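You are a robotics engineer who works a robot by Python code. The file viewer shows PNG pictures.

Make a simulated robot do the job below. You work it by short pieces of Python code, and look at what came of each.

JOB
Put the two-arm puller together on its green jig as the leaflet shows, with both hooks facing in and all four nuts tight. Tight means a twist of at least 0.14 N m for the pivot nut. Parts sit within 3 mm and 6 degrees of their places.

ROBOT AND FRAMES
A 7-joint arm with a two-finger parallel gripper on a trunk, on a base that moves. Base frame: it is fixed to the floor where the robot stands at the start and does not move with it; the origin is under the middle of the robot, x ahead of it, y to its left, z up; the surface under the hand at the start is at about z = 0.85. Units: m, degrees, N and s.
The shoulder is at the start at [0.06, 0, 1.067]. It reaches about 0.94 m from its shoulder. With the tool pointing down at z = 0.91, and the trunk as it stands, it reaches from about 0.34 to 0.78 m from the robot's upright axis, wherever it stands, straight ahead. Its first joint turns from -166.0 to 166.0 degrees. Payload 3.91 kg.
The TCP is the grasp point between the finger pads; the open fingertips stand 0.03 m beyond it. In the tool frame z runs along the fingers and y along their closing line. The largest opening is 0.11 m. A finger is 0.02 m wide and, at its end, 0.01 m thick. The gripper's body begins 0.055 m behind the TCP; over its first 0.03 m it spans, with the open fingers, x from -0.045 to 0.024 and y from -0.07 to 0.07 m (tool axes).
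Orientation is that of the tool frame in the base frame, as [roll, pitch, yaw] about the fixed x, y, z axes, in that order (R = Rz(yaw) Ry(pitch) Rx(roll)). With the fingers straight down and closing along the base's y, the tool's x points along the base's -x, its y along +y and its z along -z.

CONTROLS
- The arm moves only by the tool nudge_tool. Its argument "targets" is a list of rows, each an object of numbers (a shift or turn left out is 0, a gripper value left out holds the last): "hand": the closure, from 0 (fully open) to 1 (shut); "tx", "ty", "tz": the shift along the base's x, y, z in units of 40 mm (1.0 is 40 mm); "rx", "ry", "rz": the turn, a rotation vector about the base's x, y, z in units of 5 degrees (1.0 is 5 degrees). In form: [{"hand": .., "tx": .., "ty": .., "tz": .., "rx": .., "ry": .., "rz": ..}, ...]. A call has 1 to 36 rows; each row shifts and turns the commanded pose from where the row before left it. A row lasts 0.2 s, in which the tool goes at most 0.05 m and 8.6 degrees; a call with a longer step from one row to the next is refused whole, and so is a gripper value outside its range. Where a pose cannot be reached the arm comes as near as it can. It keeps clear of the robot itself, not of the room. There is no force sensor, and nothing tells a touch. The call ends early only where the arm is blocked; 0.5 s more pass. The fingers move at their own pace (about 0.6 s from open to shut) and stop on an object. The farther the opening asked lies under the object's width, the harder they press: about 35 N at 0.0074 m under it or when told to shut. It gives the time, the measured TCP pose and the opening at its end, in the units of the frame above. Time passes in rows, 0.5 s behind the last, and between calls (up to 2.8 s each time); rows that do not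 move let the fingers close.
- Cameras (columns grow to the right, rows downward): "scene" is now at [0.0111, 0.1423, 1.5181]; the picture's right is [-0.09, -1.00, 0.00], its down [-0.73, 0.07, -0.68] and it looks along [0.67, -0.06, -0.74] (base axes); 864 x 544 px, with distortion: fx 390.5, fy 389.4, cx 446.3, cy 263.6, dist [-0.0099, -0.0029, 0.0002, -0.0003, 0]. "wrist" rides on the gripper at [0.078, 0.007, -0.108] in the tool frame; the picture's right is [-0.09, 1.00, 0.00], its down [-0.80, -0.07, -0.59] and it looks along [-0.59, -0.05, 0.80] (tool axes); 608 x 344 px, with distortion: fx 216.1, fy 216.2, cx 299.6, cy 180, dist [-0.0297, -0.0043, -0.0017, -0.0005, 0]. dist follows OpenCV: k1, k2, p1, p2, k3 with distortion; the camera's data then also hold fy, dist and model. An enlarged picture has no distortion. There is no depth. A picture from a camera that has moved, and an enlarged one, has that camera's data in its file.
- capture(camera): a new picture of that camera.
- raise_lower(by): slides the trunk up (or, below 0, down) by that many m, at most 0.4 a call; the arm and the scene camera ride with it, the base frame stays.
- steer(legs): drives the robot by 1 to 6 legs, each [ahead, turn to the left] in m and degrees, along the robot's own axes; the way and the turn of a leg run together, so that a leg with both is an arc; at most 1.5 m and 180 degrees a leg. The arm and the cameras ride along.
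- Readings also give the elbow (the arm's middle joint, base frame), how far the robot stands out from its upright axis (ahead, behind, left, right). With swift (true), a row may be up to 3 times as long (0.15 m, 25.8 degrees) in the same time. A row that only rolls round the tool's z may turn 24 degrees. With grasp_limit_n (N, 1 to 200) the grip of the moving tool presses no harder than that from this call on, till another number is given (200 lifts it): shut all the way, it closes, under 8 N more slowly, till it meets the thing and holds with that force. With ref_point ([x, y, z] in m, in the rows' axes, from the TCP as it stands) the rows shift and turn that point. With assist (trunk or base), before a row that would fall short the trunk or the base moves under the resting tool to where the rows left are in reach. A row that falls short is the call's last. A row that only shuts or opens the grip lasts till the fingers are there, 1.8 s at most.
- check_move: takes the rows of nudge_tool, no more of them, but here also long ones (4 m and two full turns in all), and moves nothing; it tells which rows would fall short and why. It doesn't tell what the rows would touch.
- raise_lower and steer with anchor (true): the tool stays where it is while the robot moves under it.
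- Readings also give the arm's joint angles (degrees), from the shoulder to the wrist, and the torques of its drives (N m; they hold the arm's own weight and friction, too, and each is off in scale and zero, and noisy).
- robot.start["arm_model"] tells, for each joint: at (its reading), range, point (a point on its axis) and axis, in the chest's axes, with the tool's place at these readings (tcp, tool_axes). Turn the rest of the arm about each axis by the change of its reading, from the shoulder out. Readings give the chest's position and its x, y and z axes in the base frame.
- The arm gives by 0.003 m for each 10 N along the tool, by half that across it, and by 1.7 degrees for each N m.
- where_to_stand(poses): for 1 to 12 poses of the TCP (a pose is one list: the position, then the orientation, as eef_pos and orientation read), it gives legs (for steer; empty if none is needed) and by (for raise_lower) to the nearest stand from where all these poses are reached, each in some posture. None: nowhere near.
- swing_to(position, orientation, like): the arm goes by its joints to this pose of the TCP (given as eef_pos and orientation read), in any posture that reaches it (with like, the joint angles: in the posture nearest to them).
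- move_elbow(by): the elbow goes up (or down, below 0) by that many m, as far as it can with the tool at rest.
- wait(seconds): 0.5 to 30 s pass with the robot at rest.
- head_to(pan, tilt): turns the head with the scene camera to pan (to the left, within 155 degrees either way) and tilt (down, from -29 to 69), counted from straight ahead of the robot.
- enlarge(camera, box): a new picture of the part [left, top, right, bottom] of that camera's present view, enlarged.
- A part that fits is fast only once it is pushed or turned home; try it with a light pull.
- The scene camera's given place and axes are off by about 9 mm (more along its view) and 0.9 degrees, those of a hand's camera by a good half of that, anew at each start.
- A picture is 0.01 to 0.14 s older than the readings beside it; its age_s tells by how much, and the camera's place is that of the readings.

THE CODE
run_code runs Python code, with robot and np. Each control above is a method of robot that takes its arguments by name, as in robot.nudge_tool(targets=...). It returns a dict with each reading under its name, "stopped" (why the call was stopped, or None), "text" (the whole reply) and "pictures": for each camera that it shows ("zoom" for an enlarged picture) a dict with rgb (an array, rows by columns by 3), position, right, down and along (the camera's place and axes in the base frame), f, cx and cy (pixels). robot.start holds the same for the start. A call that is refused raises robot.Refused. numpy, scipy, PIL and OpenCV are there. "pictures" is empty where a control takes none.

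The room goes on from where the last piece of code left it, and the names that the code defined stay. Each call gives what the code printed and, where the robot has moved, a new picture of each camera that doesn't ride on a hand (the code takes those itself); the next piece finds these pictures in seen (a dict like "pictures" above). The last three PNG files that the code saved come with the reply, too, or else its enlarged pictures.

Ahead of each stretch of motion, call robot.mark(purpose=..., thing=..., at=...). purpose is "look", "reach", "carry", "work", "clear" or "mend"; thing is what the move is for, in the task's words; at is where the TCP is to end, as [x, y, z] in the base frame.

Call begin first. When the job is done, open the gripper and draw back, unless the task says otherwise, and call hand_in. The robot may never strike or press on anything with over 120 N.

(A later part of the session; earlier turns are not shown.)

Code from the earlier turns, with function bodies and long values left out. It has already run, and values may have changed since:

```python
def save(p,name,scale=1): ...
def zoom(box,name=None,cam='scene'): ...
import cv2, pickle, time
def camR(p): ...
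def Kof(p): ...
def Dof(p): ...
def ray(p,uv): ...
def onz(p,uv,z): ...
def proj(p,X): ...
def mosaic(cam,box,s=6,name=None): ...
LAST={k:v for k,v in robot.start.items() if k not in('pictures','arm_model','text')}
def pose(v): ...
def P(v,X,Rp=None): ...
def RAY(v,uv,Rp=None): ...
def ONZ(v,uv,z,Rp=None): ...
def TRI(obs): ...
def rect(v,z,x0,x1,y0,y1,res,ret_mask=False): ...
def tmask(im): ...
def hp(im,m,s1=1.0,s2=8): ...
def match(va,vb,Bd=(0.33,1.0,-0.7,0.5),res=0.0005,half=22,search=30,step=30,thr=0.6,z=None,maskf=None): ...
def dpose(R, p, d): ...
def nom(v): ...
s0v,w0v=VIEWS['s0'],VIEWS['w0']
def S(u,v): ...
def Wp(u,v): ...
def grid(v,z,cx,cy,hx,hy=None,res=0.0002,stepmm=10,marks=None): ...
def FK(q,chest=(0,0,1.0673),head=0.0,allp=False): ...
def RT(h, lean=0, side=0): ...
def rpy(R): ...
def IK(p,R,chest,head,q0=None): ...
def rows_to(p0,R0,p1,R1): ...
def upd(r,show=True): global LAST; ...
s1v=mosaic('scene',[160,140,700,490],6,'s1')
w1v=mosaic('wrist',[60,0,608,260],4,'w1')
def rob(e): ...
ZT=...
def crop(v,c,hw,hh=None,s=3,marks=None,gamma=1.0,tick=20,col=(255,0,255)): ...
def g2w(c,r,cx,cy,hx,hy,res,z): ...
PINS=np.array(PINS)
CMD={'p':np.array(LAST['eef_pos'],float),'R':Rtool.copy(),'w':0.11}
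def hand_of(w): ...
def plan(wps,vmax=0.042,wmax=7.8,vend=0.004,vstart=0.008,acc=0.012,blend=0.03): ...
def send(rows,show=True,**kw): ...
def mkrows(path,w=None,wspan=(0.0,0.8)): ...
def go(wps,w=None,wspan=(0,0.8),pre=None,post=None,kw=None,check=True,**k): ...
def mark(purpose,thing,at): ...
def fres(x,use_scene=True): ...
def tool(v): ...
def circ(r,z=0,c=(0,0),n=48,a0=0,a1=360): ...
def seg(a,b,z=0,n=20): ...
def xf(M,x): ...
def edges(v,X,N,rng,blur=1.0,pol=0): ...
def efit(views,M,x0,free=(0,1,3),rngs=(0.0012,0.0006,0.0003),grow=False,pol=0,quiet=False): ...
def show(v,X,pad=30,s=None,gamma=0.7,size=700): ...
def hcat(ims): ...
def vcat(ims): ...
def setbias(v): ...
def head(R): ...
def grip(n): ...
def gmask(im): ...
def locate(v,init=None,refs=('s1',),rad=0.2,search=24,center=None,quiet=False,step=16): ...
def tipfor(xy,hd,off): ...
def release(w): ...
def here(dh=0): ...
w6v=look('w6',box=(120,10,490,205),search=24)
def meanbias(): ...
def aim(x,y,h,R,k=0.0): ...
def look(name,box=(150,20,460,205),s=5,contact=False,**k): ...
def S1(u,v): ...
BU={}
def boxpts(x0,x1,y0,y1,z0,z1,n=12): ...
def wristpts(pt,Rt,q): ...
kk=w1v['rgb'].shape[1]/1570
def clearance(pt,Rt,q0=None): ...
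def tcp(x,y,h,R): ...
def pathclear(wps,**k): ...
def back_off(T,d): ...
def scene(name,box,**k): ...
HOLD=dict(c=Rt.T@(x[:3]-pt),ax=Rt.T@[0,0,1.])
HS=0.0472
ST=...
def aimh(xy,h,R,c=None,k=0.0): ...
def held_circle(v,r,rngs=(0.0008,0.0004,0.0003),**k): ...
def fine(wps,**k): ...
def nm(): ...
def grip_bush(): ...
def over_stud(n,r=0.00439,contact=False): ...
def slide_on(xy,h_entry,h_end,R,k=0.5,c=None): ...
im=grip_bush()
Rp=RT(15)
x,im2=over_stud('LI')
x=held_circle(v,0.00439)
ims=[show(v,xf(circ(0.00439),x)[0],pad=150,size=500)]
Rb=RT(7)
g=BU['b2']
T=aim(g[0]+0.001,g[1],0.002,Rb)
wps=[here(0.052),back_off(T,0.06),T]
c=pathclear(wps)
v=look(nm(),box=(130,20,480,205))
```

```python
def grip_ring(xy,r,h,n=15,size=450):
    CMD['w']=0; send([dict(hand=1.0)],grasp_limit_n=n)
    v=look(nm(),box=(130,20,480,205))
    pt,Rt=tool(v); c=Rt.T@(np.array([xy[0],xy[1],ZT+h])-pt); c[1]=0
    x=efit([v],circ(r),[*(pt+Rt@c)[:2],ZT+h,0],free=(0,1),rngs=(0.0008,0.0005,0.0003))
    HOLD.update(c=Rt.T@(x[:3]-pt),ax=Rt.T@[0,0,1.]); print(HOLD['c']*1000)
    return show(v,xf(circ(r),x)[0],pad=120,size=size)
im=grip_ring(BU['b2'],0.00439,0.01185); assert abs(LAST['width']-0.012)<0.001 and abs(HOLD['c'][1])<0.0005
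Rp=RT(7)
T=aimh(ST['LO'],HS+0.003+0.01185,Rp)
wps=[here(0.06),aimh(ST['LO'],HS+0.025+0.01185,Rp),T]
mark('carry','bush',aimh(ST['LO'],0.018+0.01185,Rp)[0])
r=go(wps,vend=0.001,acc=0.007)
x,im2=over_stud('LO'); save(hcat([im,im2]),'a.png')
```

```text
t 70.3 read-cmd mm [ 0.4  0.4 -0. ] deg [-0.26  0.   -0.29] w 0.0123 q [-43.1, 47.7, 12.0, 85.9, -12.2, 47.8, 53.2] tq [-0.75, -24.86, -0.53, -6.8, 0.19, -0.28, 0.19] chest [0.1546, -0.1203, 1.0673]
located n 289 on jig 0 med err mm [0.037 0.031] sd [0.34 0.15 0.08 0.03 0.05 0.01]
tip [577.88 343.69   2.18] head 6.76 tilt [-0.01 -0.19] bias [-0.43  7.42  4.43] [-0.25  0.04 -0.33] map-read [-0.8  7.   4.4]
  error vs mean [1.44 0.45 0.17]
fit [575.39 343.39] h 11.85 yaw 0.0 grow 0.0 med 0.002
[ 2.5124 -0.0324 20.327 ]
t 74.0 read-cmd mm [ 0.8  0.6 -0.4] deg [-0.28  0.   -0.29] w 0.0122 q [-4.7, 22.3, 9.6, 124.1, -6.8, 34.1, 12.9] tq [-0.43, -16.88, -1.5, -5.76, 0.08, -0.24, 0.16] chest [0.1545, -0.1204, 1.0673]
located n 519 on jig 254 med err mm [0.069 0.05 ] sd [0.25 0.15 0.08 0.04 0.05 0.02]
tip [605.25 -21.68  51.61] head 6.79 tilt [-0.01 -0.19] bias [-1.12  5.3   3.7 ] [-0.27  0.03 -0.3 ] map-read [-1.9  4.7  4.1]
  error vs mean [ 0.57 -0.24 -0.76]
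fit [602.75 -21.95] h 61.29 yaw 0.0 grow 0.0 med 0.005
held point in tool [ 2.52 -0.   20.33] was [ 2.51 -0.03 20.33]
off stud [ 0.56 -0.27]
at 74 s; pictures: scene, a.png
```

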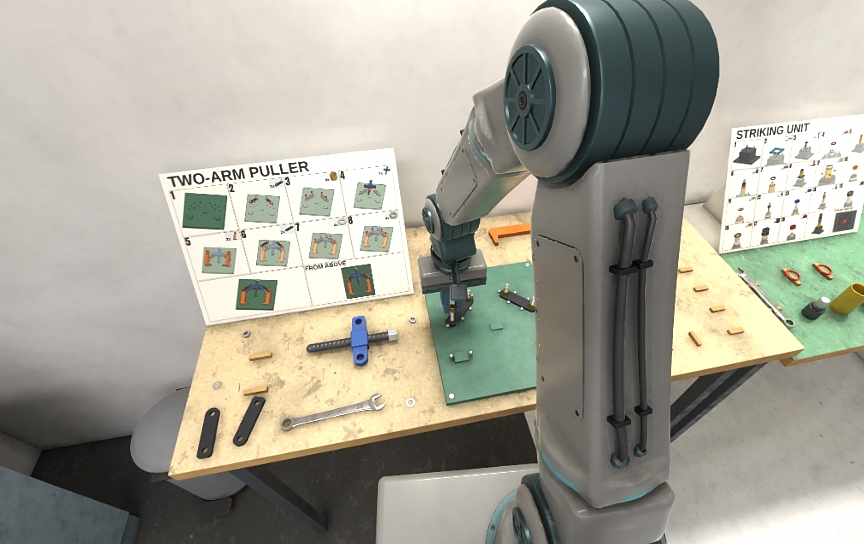

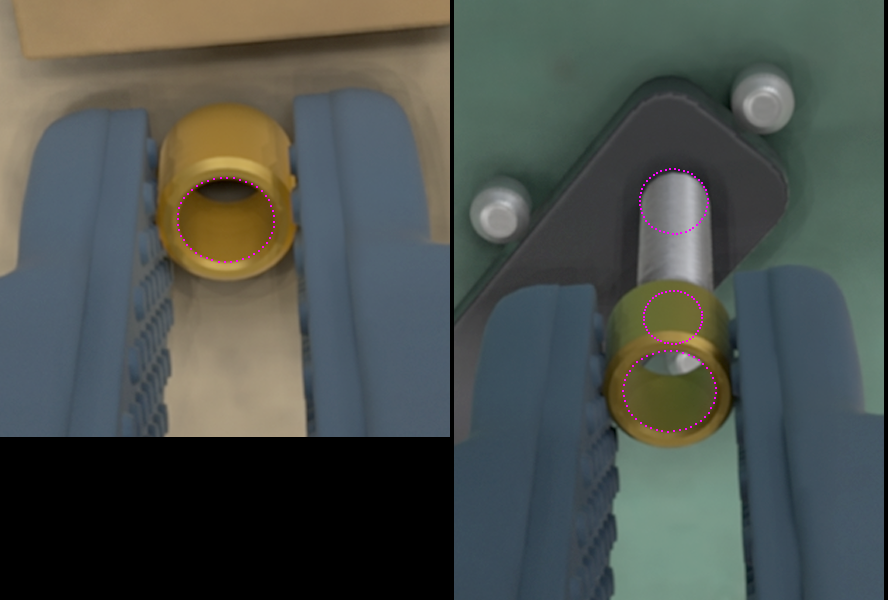

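```python
slide_on(ST['LO']+[0.0002,0],HS-0.004+0.01185,0.0181+0.01185,Rp,k=0.3)
v=look(nm(),box=(130,10,480,205),contact=True); x=held_circle(v,0.00439)
im=show(v,xf(circ(0.00439),x)[0],pad=150,size=500)
HN=efit([s1v,s0v,w0v,w1v],circ(0.0064),[0.5335,0.156,ZT+0.017,0],free=(0,1,2),rngs=(0.002,0.001,0.0005),grow=True)
HF=efit([s1v,s0v,w0v,w1v,w6v],circ(0.0064),[0.6135,0.166,ZT+0.017,0],free=(0,1,2),rngs=(0.002,0.001,0.0005),grow=True)
print(np.linalg.norm((HN-HF)[:2]),np.degrees(np.arctan2(*(HF-HN)[[1,0]])))
mk=np.vstack([xf(circ(0.0064+HN[4]),HN)[0],xf(circ(0.0064+HF[4]),HF)[0]])
save(hcat([im]),'a.png')
save(vcat([grid(vv,ZT+0.011,0.573,0.178,0.062,0.10,0.0002) for vv in (s1v,s0v)]),'b.png')
save(hcat([show(vv,mk,pad=100,size=700) for vv in (s1v,w1v)]),'c.png')
```

```text
t 76.1 read-cmd mm [ 0.3  1.5 -1.3] deg [-0.15  0.13 -0.06] w 0.0122 q [-5.4, 26.2, 8.9, 125.1, -7.9, 29.2, 13.6] tq [-0.98, -17.71, -1.91, -4.58, 0.11, -0.11, 0.33] chest [0.1546, -0.1202, 1.0673]
located n 342 on jig 142 med err mm [0.071 0.042] sd [0.36 0.27 0.15 0.06 0.06 0.03]
tip [604.42 -20.8   20.27] head 7.03 tilt [ 0.03 -0.02] bias [-1.98  6.01  4.07] [-0.16 -0.   -0.13] map-read [-2.3  4.5  5.3]
  error vs mean [-0.32  0.48 -0.23]
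fit [602.39 -21.18] h 29.94 yaw 0.0 grow 0.0 med 0.035
held point in tool [ 2.05 -0.13 20.33] was [ 2.51 -0.03 20.33]
fit [533.28 154.  ] h 17.09 yaw 0.0 grow 0.27 med 0.064
fit [612.99 163.66] h 17.1 yaw 0.0 grow 0.28 med 0.059
0.0803020125913084 6.915219626305727
at 76 s; pictures: scene, a.png, b.png, c.png
```

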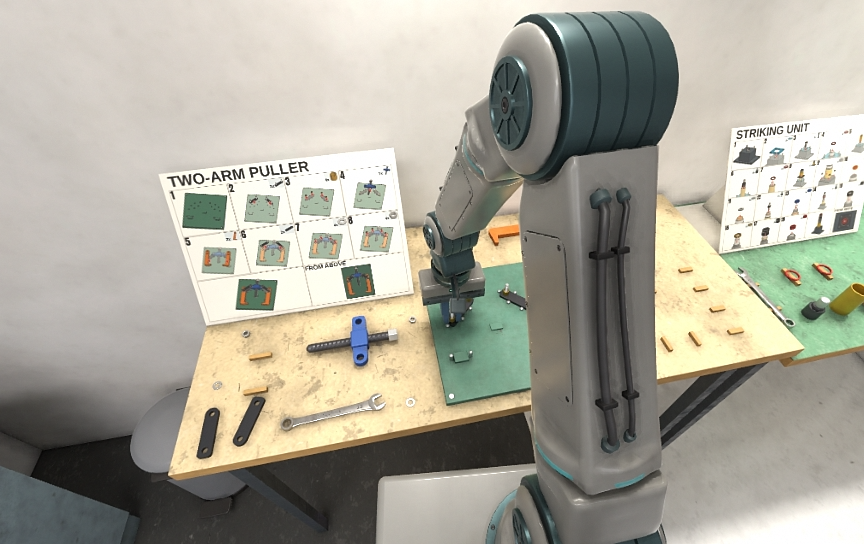

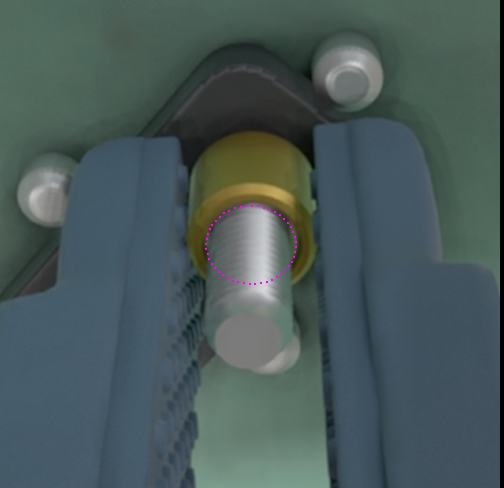

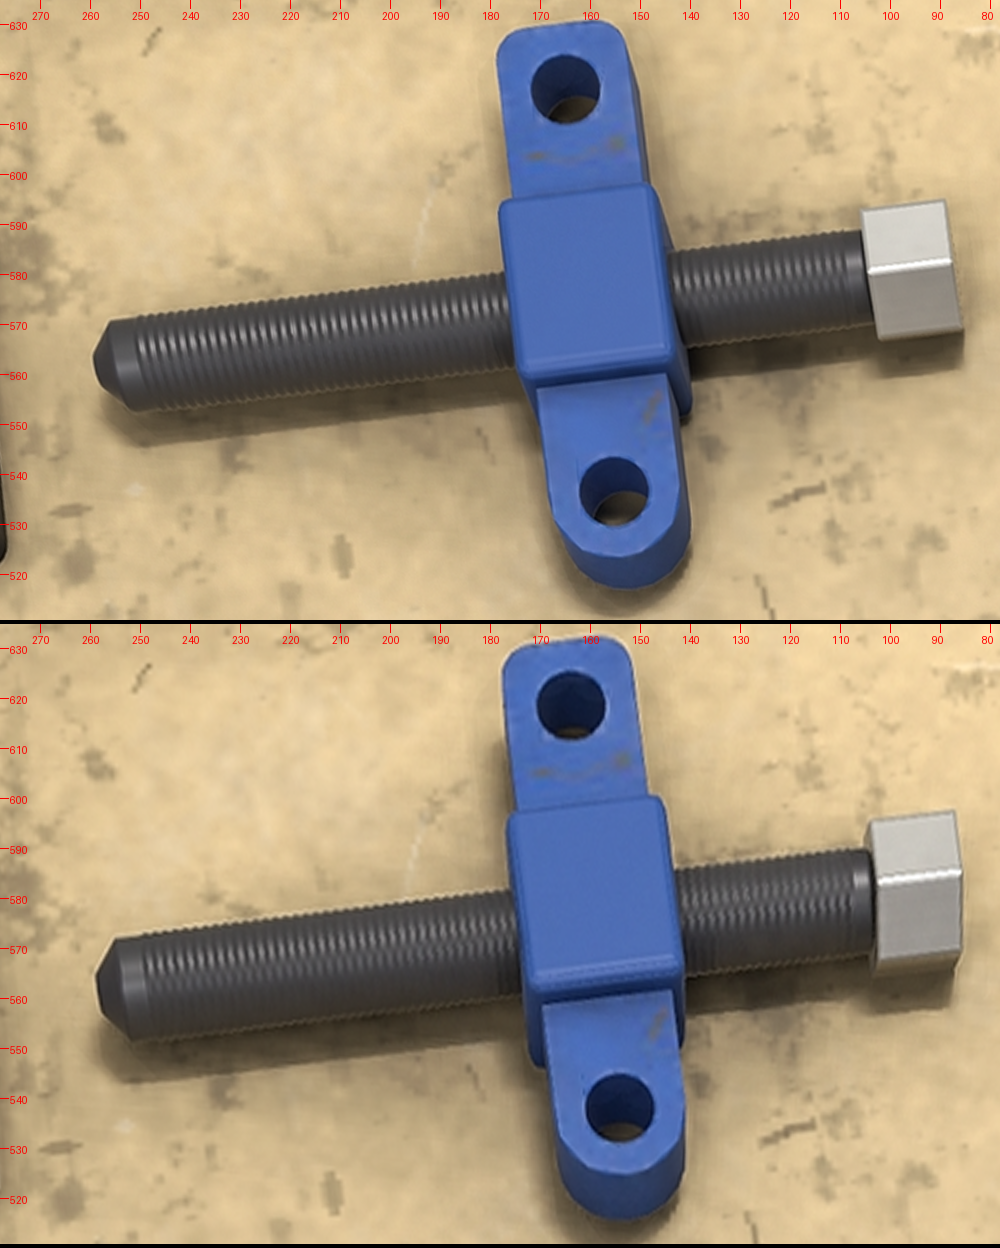

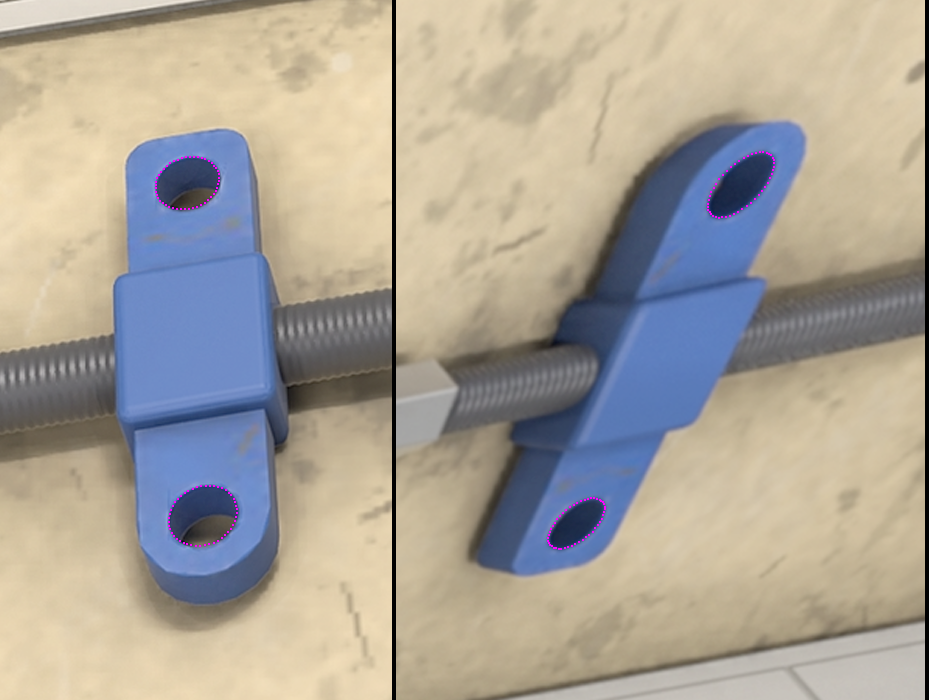

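```python
XC=(HN[:2]+HF[:2])/2; XH=6.915-90
# tool x points to the long end of the screw; the fingers sit 3.5 mm that way from the block's middle
xy=tipfor(XC,XH,(-0.0035,0))
T=aim(*xy,0.0175,XH)
wps=[here(0.048),back_off(T,0.045),T]
c=pathclear(wps); assert c.min()>=12
mark('clear','bush',here(0.045)[0])
send(release(0.029),show=False)
mark('reach','crosshead with its screw',T[0])
r=go(wps,w=0.046,wspan=(0.25,1),vend=0.001,acc=0.007,blend=0.022)
v=look(nm(),box=(130,10,480,205),contact=True); save(v,'a.png',0.7)
sv=scene('s11',(400,260,560,350)); save(sv,'b.png')
```

```text
clearance leaflet/wall mm [ 74 231] rows 18
t 80.9 read-cmd mm [-1.   0.7  0.5] deg [ 0.11  0.05 -0.12] w 0.0458 q [-41.6, 31.2, -5.7, 115.3, 5.7, 33.6, 115.7] tq [-0.56, -19.54, -2.37, -5.12, 0.19, -0.18, 0.11] chest [0.1546, -0.1203, 1.0673]
located n 268 on jig 0 med err mm [0.048 0.039] sd [0.4  0.28 0.13 0.06 0.07 0.02]
tip [572.91 162.99  17.75] head -83.25 tilt [-0.01  0.24] bias [-1.59  6.82  4.54] [ 0.15  0.03 -0.26] map-read [-0.6  6.2  4. ]
  error vs mean [0.2  0.55 0.25]
located n 47 on jig 0 med err mm [0.014 0.015] sd [0.9  1.21 0.43 1.03 0.73 0.45]
at 81 s; pictures: scene, a.png, b.png
```

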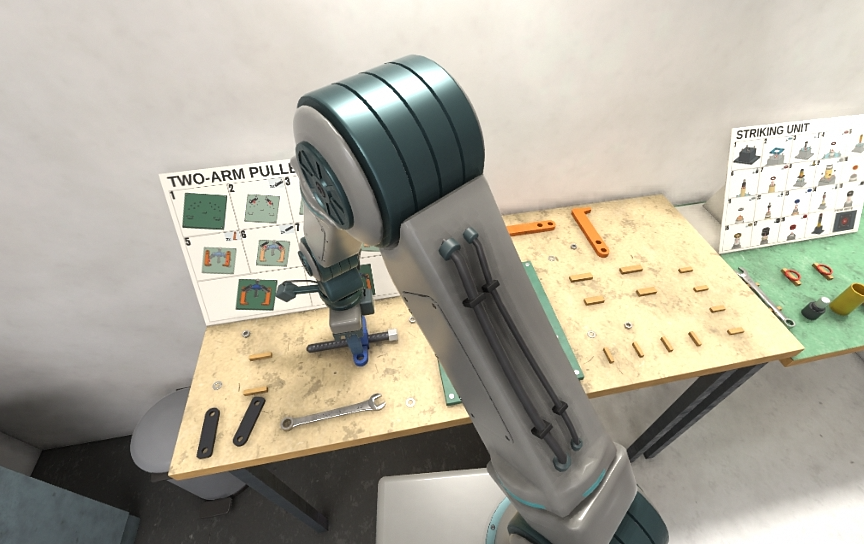

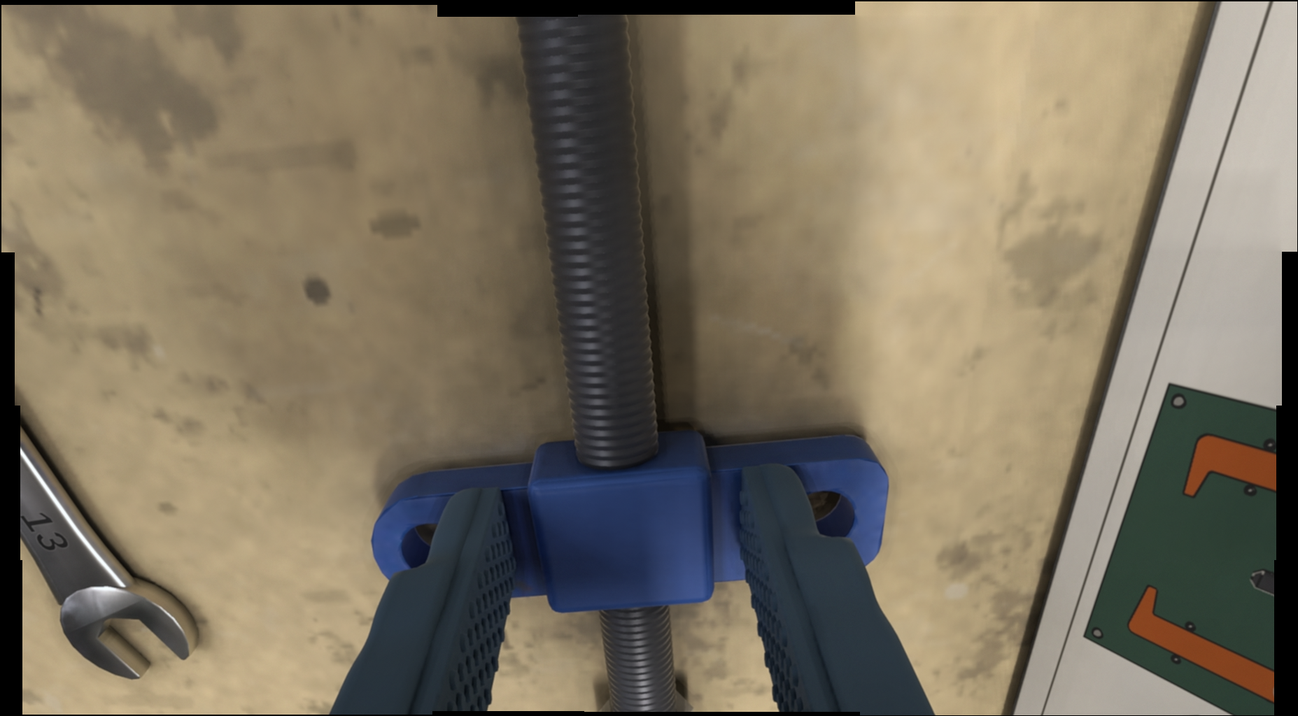

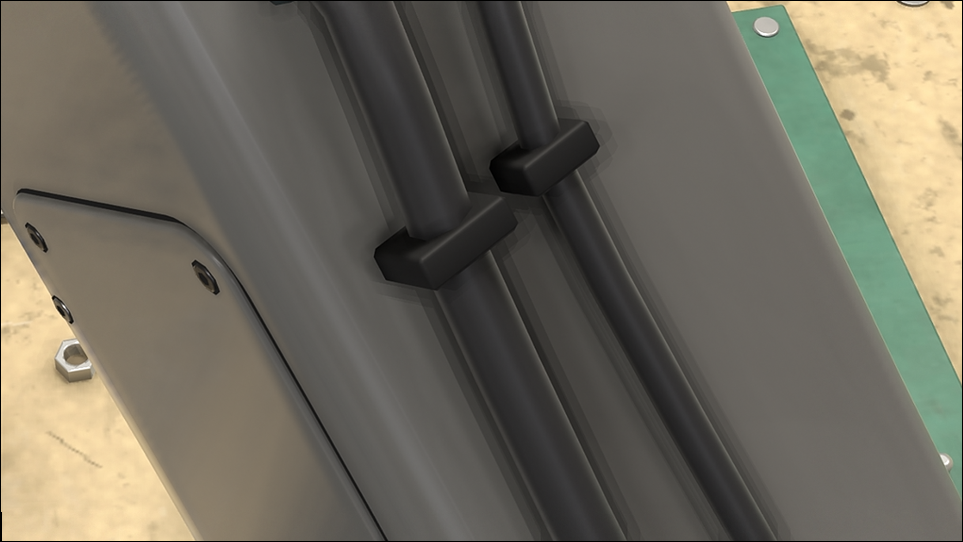

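```python
CMD['w']=0; CMD['p']=CMD['p']+[0,0,-0.0004]
send([dict(tz=-0.01),dict(hand=1.0)],grasp_limit_n=200)
v=look(nm(),box=(130,10,480,205),contact=True)
# crosshead model: x along the ears (round end at -x), z=0 the ears' top
XM=np.vstack([circ(0.00667,0,(0.04015,0),24,-110,110),circ(0.00667,0,(-0.04015,0),24,70,290)])
x=efit([v],XM,[*XC,ZT+0.0171,6.915],rngs=(0.001,0.0005,0.0003))
pt,Rt=tool(v); HOLD.update(c=Rt.T@(x[:3]-pt),dyaw=x[3]-head(Rt)); print(HOLD['c']*1000,HOLD['dyaw'])
vx0=v
save(show(v,xf(XM,x)[0],pad=100,size=1200),'a.png')
```

```text
t 81.5 read-cmd mm [-1.3  0.6  0.8] deg [ 0.11  0.05 -0.12] w 0.0356 q [-41.7, 31.3, -5.7, 115.3, 5.7, 33.6, 115.7] tq [-0.92, -18.49, -2.27, -5.06, 0.27, -0.25, 0.26] chest [0.1545, -0.1205, 1.0673]
located n 286 on jig 0 med err mm [0.046 0.034] sd [0.33 0.25 0.11 0.05 0.06 0.02]
tip [572.65 162.85  17.74] head -83.23 tilt [0.02 0.18] bias [-1.86  6.71  4.93] [ 0.09  0.01 -0.24] map-read [-0.6  6.2  4.1]
  error vs mean [-0.07  0.45  0.64]
fit [573.14 158.96] h 17.1 yaw 6.63 grow 0.0 med 0.031
[-3.9186  0.0342 30.6305] 89.86153256781755
at 82 s; pictures: scene, a.png
```

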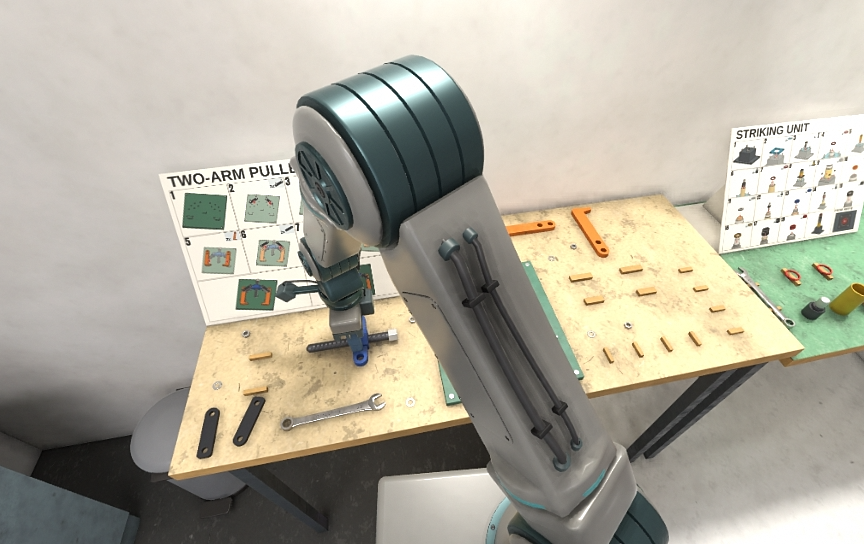

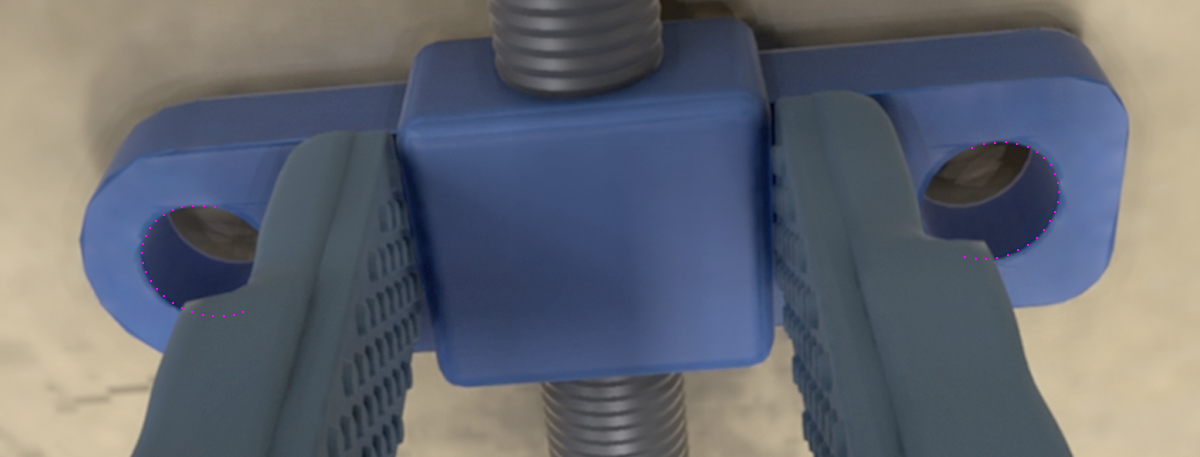

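```python
XT=(ST['LI']+ST['RI'])/2
mark('carry','crosshead with its screw',aimh(XT,0.030,6.9)[0])
go([here(0.015)],vmax=0.008,vstart=0.002,vend=0.004,acc=0.002)
v=look(nm(),box=(130,10,480,205),contact=True)
pt,Rt=tool(v); x=efit([v],XM,[*(pt+Rt@HOLD['c']),head(Rt)+HOLD['dyaw']],rngs=(0.001,0.0005,0.0003)); print(Rt.T@(x[:3]-pt)*1000)
def blendv(a,b):
    k=a['f']/b['f']; A=np.array([[k,0,a['cx']-k*b['cx']],[0,k,a['cy']-k*b['cy']]])
    bb=cv2.warpAffine(b['rgb'],A,a['rgb'].shape[1::-1]); return ((a['rgb'].astype(int)+bb)//2).astype(np.uint8)
save(blendv(vx0,v)[:,450:1350],'a.png')
```

```text
t 82.7 read-cmd mm [-0.5  0.6 -1.4] deg [ 0.11  0.05 -0.12] w 0.0356 q [-41.9, 29.7, -6.0, 115.0, 5.5, 35.5, 115.8] tq [-0.45, -22.32, -3.18, -6.43, 0.13, -0.14, 0.15] chest [0.1548, -0.1203, 1.0673]
located n 295 on jig 0 med err mm [0.041 0.035] sd [0.27 0.22 0.11 0.05 0.05 0.02]
tip [573.44 163.24  31.53] head -83.21 tilt [0.   0.21] bias [-1.06  7.09  3.71] [ 0.12  0.02 -0.23] map-read [-0.6  6.5  5.1]
  error vs mean [ 0.72  0.82 -0.63]
fit [573.97 159.44] h 30.88 yaw 6.61 grow 0.0 med 0.025
[-3.8437  0.0748 30.6308]
at 83 s; pictures: scene, a.png
```

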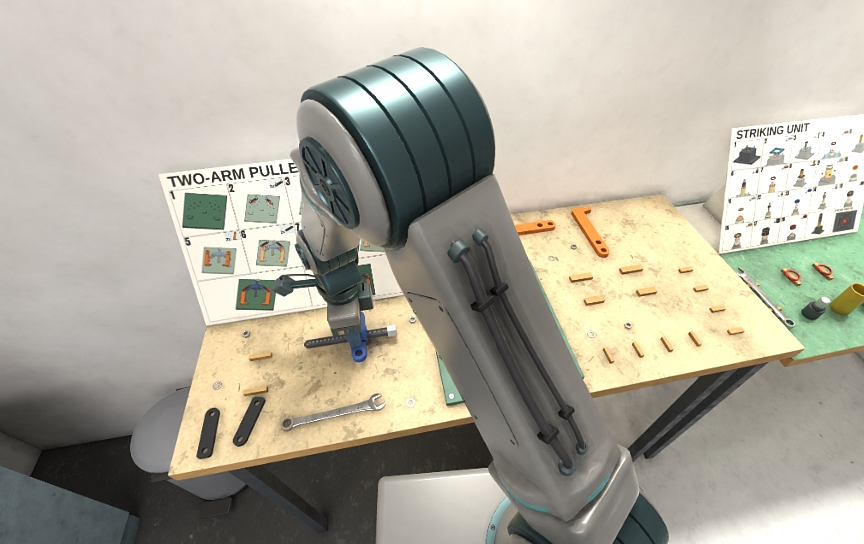

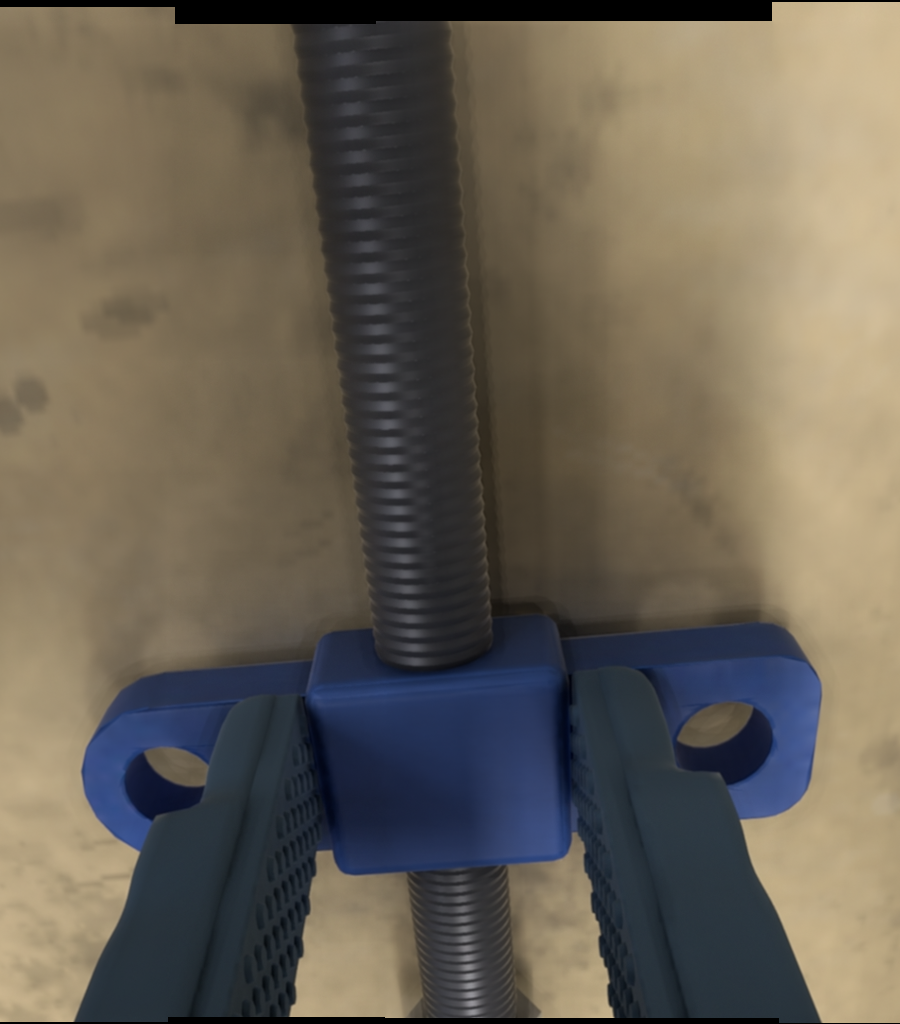

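```python
XY=np.degrees(np.arctan2(*(ST['LI']-ST['RI'])[[1,0]])); print(XY)
hd=XY-HOLD['dyaw']
T=aimh(XT,0.063,hd)
wps=[here(0.052),aimh(XT,0.083,hd-1),T]
c=pathclear(wps); assert c.min()>=12
r=go(wps,vend=0.001,vstart=0.006,acc=0.006,vmax=0.035,wmax=7.0,blend=0.02)
v=look(nm(),box=(130,10,480,205),contact=True)
pt,Rt=tool(v); x=efit([v],XM,[*(pt+Rt@HOLD['c']),head(Rt)+HOLD['dyaw']],rngs=(0.001,0.0005,0.0003)); print(Rt.T@(x[:3]-pt)*1000)
mk=np.vstack([xf(XM,x)[0]]+[circ(0.006,ZT+0.018,ST[n])[:,:3] for n in ST]+[circ(0.003,ZT+HS,ST[n])[:,:3] for n in ST])
save(show(v,mk,pad=60,size=1400),'a.png')
sv=scene('s12',(420,255,555,340)); save(show(sv,mk,pad=60,size=1200),'b.png')
```

```text
97.44492344473045
clearance leaflet/wall mm [ 81 212] rows 17
t 87.1 read-cmd mm [ 0.7  1.7 -1.5] deg [ 0.08  0.25 -0.09] w 0.0356 q [3.9, 24.6, 6.8, 117.1, -4.2, 38.7, -1.5] tq [-0.36, -20.53, -1.86, -7.67, 0.09, -0.18, 0.16] chest [0.1549, -0.1204, 1.0673]
located n 245 on jig 144 med err mm [0.046 0.044] sd [0.39 0.19 0.09 0.06 0.09 0.02]
tip [650.9  -97.57  62.62] head 7.5 tilt [-0.25  0.16] bias [-1.41  6.59  3.46] [ 0.07  0.28 -0.19] map-read [-2.1  4.9  5. ]
  error vs mean [ 0.07  1.37 -1.01]
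fit [654.7  -97.02] h 61.97 yaw 97.32 grow 0.0 med 0.028
[-3.847   0.0488 30.6308]
located n 255 on jig 190 med err mm [0.035 0.046] sd [0.2  0.19 0.08 0.17 0.18 0.07]
at 87 s; pictures: scene, a.png, b.png
```

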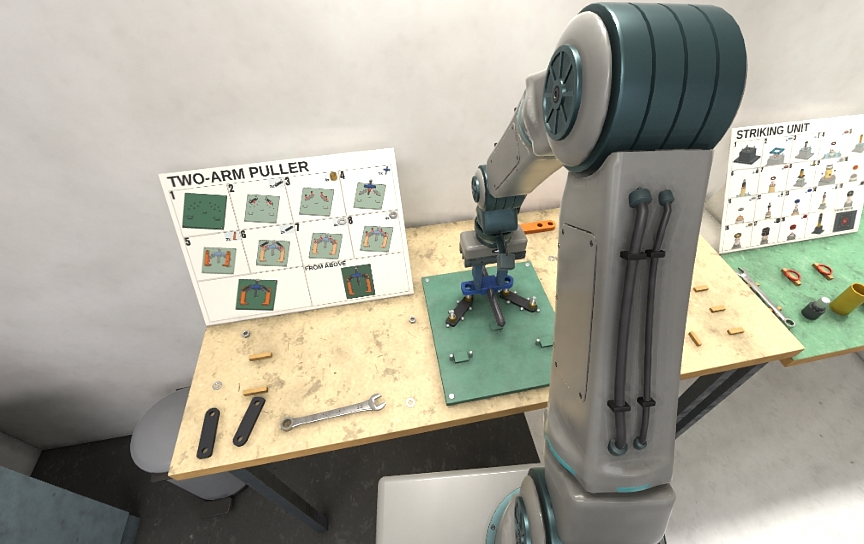

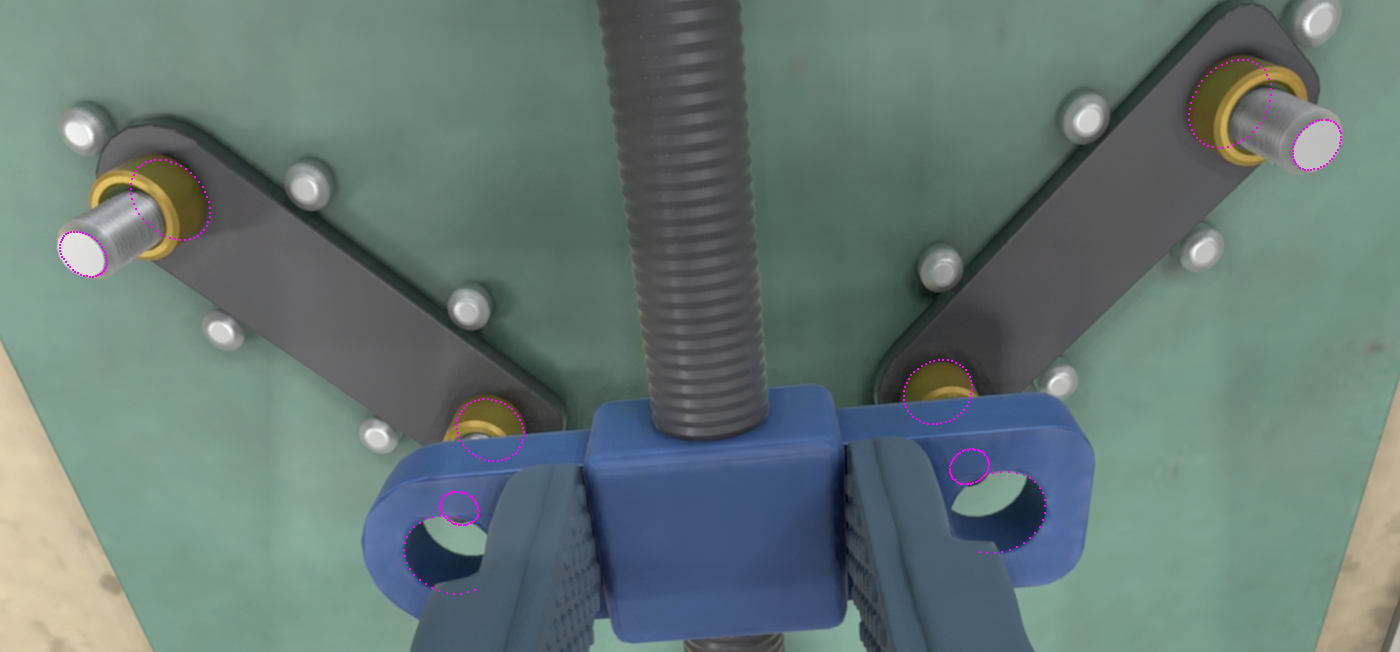

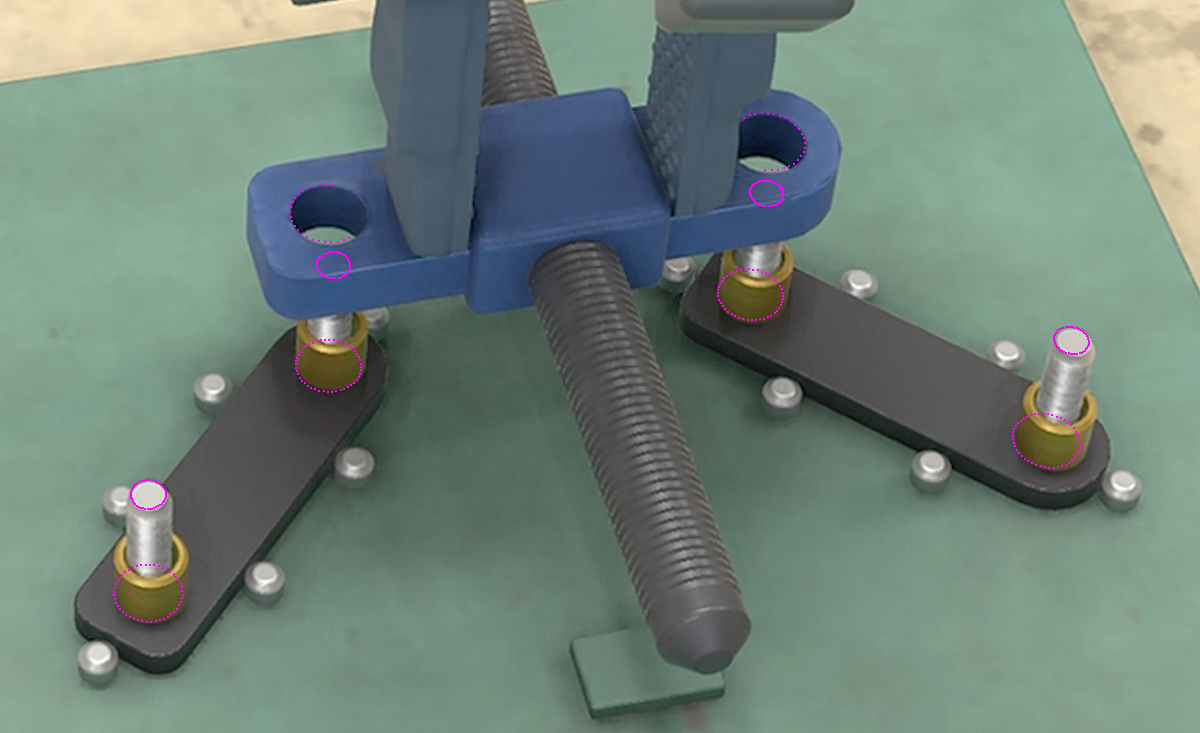

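```python
BP={}
for n in ('LI','RI'):
    a=efit([v,sv],circ(0.00602,0,(0,0),30,100,260),[*ST[n],ZT+0.0183,0],free=(0,1),rngs=(0.001,0.0005,0.0003))
    BP[n]=a[:2]; print(n,(a[:2]-ST[n])*1000)
for n in ('LO','RO'):
    a=efit([v,sv],circ(0.003),[*ST[n],ZT+HS,0],free=(0,1,2),rngs=(0.0008,0.0004,0.0003)); print(n,(a[:2]-ST[n])*1000)
XT=(BP['LI']+BP['RI'])/2; XY=np.degrees(np.arctan2(*(BP['LI']-BP['RI'])[[1,0]])); print(XT,XY,np.linalg.norm(BP['LI']-BP['RI']))
hd=XY-HOLD['dyaw']
fine([aimh(XT,0.0445,hd,k=0.3)],vmax=0.006,vend=0.001)
v=look(nm(),box=(130,10,480,205),contact=True)
pt,Rt=tool(v); x=efit([v],XM,[*(pt+Rt@HOLD['c']),head(Rt)+HOLD['dyaw']],rngs=(0.001,0.0005,0.0003)); print(Rt.T@(x[:3]-pt)*1000,(x[:2]-XT)*1000)
sv=scene('s13',(420,255,555,340)); save(show(sv,xf(XM,x)[0],pad=120,size=1000),'b.png')
```

```text
fit [649.83 -58.9 ] h 18.3 yaw 0.0 grow 0.0 med 0.033
LI [ 0.2024 -0.3048]
fit [ 659.07 -138.35] h 18.3 yaw 0.0 grow 0.0 med 0.03
RI [-0.9781 -0.0133]
fit [602.18 -21.66] h 47.12 yaw 0.0 grow 0.0 med 0.029
LO [-0.0065  0.0225]
fit [ 622.71 -186.14] h 46.81 yaw 0.0 grow 0.0 med 0.03
RO [ 0.0269 -0.5558]
[ 0.6545 -0.0986] 96.63342184832685 0.07998397845651922
t 88.8 read-cmd mm [ 0.2  1.6 -1.2] deg [ 0.09 -0.18  0.1 ] w 0.0356 q [3.5, 26.3, 6.3, 118.2, -4.6, 35.4, -0.7] tq [-0.1, -20.11, -1.61, -6.79, 0.16, -0.16, 0.13] chest [0.1549, -0.1205, 1.0673]
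located n 212 on jig 168 med err mm [0.066 0.091] sd [0.6  0.24 0.11 0.07 0.12 0.02]
tip [650.01 -98.47  44.67] head 6.98 tilt [0.39 0.16] bias [-2.22  6.2   3.64] [ 0.11 -0.29  0.08] map-read [-2.4  4.5  4.8]
  error vs mean [-0.74  0.98 -0.76]
fit [653.82 -97.93] h 44.07 yaw 96.76 grow 0.0 med 0.019
[-3.8494  0.0718 30.6301] [-0.6287  0.7012]
located n 240 on jig 178 med err mm [0.036 0.04 ] sd [0.21 0.19 0.08 0.16 0.18 0.07]
at 89 s; pictures: scene, b.png
```

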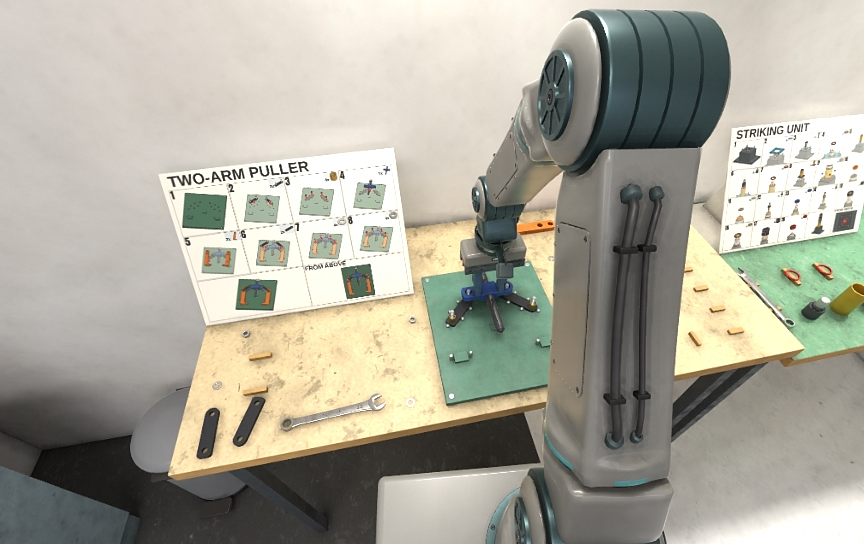

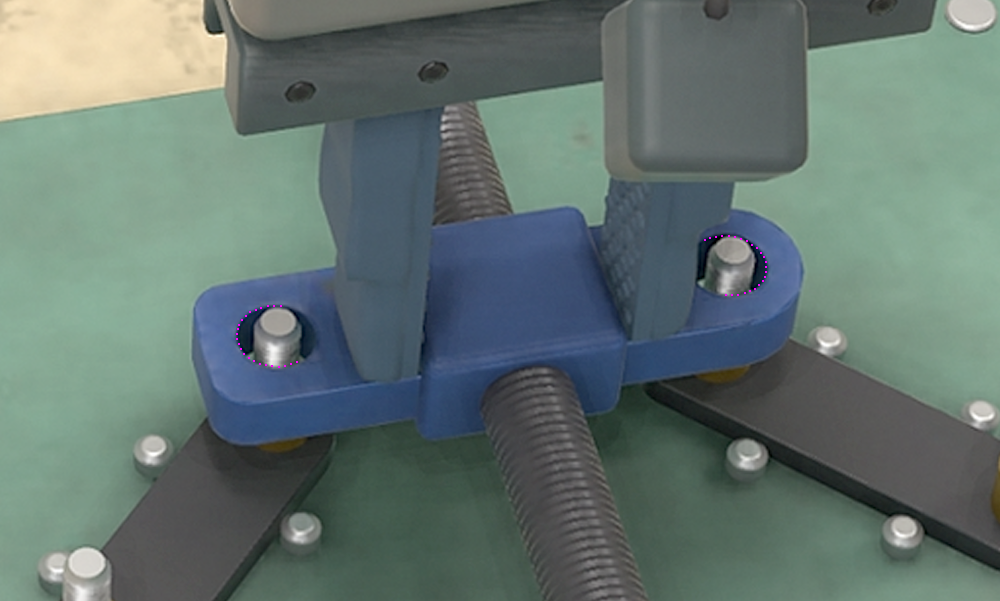

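```python
fine([aimh(XT,0.0435,hd,k=0.6),aimh(XT,0.038,hd,k=0.6)],vmax=0.002,vstart=0.001,acc=0.0007,blend=0.0005)
v=look(nm(),box=(130,10,480,205),contact=True)
pt,Rt=tool(v); x=efit([v],XM,[*(pt+Rt@HOLD['c']),head(Rt)+HOLD['dyaw']],rngs=(0.001,0.0005,0.0003)); print(Rt.T@(x[:3]-pt)*1000,(x[:2]-XT)*1000)
if x[2]-ZT<0.0392 and np.linalg.norm(Rt.T@(x[:3]-pt)-HOLD['c'])<0.0005:
    fine([aimh(XT,0.0300,hd,k=0.5)],vmax=0.004,vend=0.001)
    v=look(nm(),box=(130,10,480,205),contact=True)
    pt,Rt=tool(v); x=efit([v],XM,[*(pt+Rt@HOLD['c']),head(Rt)+HOLD['dyaw']],rngs=(0.001,0.0005,0.0003)); print(Rt.T@(x[:3]-pt)*1000,(x[:2]-XT)*1000)
save(show(v,xf(XM,x)[0],pad=160,size=1200),'a.png')
sv=scene('s14',(420,255,555,340)); save(show(sv,xf(XM,x)[0],pad=160,size=1000),'b.png')
```

```text
t 90.1 read-cmd mm [-0.8  2.  -0.6] deg [ 0.22 -0.04 -0.26] w 0.0356 q [3.4, 27.2, 6.1, 117.9, -4.6, 35.3, -0.2] tq [-0.37, -20.87, -0.95, -6.61, 0.22, -0.17, 0.12] chest [0.1549, -0.1204, 1.0673]
located n 193 on jig 165 med err mm [0.085 0.095] sd [0.63 0.26 0.11 0.07 0.13 0.02]
tip [650.18 -98.32  38.66] head 6.48 tilt [-0.27  0.16] bias [-2.17  6.53  3.94] [ 0.19  0.1  -0.28] map-read [-1.4  4.5  4.5]
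  error vs mean [-0.69  1.31 -0.43]
fit [654.01 -97.83] h 38.01 yaw 96.3 grow 0.0 med 0.01
[-3.8615  0.0511 30.6308] [-0.4458  0.8012]
t 90.9 read-cmd mm [-0.7  0.9  0.2] deg [ 0.19 -0.22  0.04] w 0.0356 q [3.4, 28.0, 6.0, 118.3, -4.9, 33.7, -0.6] tq [-0.87, -19.99, -1.89, -6.14, 0.08, -0.26, 0.2] chest [0.1547, -0.1205, 1.0673]
located n 162 on jig 147 med err mm [0.059 0.057] sd [0.7  0.32 0.12 0.08 0.14 0.03]
tip [650.58 -99.4   31.29] head 6.99 tilt [0.24 0.11] bias [-1.94  5.54  4.78] [ 0.16 -0.18  0.03] map-read [-1.2  4.6  4.6]
  error vs mean [-0.46  0.32  0.44]
fit [654.41 -98.91] h 30.67 yaw 96.84 grow 0.0 med 0.014
[-3.8562  0.0184 30.6302] [-0.0469 -0.2827]
located n 226 on jig 170 med err mm [0.044 0.041] sd [0.22 0.2  0.09 0.17 0.19 0.08]
at 91 s; pictures: scene, a.png, b.png
```

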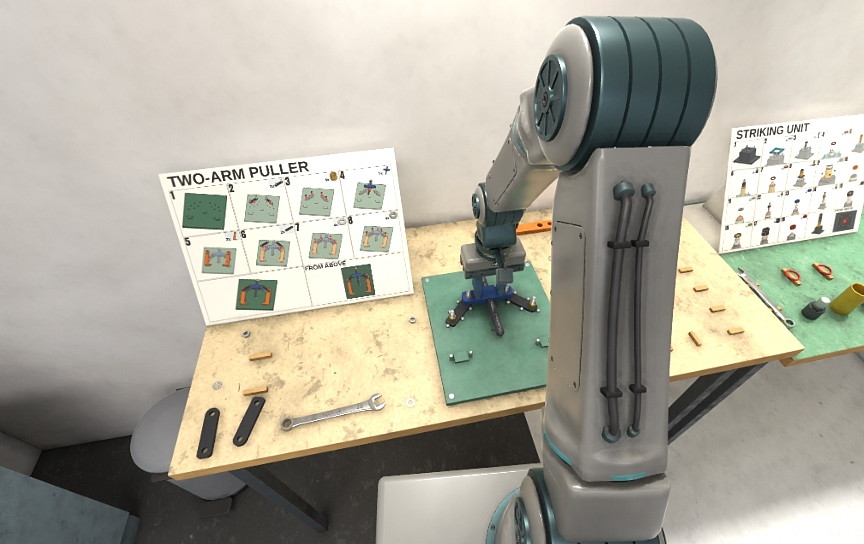

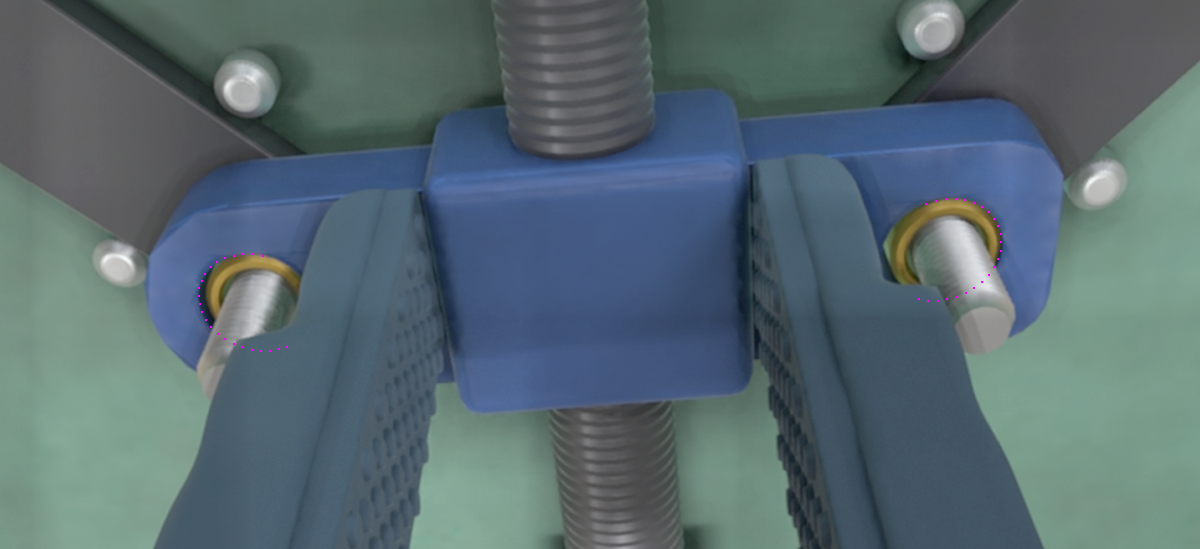

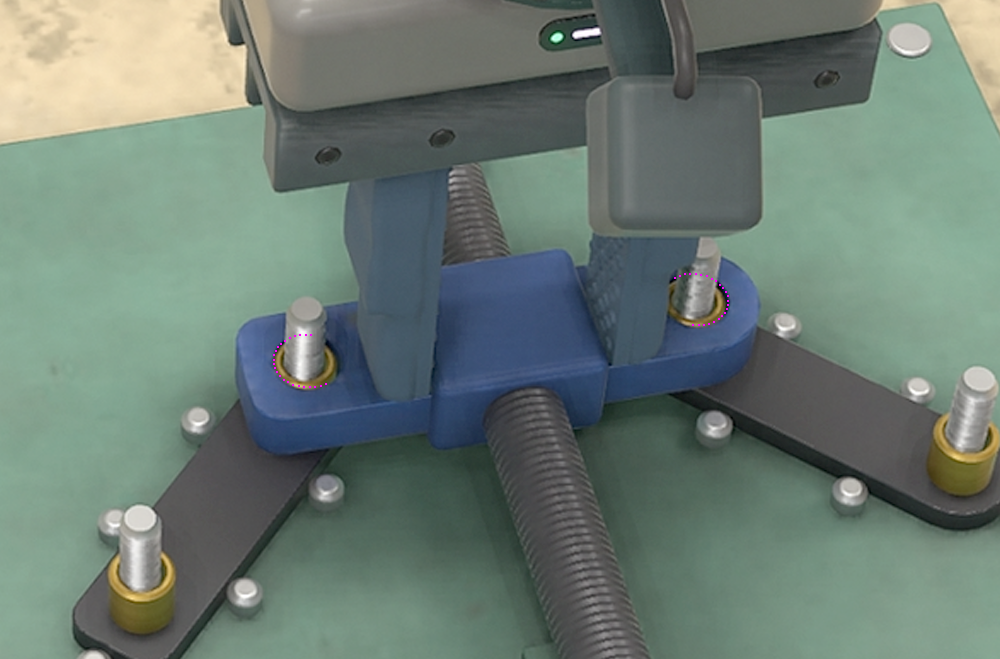

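```python
HK={}
for n,uv in [('A2',(1150,259)),('A1',(1181,254)),('B2',(1326,310)),('B1',(1340,333))]:
    x0=ONZ(s1v,S1(*uv),ZT+0.012)
    HK[n]=efit([s1v,w1v],circ(0.00667),[*x0,0],free=(0,1,2),rngs=(0.002,0.001,0.0005),grow=True)
for a in 'AB':
    d=HK[a+'2']-HK[a+'1']; print(a,np.linalg.norm(d[:2]),np.degrees(np.arctan2(d[1],d[0])))
save(grid(s1v,ZT+0.012,0.85,-0.29,0.10,0.19,0.00028),'a.png')
TP=[]
for a,b in [((883,652),(1100,131)),((942,641),(1039,145))]:
    X,e=TRI([(s1v,S1(*a)),(w1v,(b[0]*kk,b[1]*kk))]); TP.append(X)
TP+= [PINS[12],PINS[13]]
TP=[efit([s1v,w1v,w0v],circ(0.0017),[*X,0],free=(0,1,2),rngs=(0.0008,0.0004),grow=True)[:3] for X in TP]
for i in (0,2): print((TP[i]+TP[i+1])/2,np.linalg.norm((TP[i]-TP[i+1])[:2]))
```

```text
fit [ 872.48 -262.11] h 11.88 yaw 0.0 grow -0.02 med 0.043
fit [ 875.99 -289.03] h 11.76 yaw 0.0 grow -0.03 med 0.055
fit [ 801.26 -386.19] h 12.06 yaw 0.0 grow -0.0 med 0.037
fit [ 774.25 -389.37] h 12.26 yaw 0.0 grow 0.0 med 0.038
A 0.027151731090485805 97.42479420451032
B 0.027197185995434466 6.719732021959878
fit [518.02 -13.25] h 26.87 yaw 0.0 grow 0.22 med 0.044
fit [522.48 -49.49] h 27.16 yaw 0.0 grow 0.28 med 0.052
fit [ 538.29 -177.46] h 27.48 yaw 0.0 grow 0.21 med 0.037
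fit [ 542.72 -213.67] h 27.52 yaw 0.0 grow 0.24 med 0.035
[ 0.5202 -0.0314  0.8807] 0.03651493207705161
[ 0.5405 -0.1956  0.8812] 0.036484905082646485
at 91 s; pictures: a.png
```

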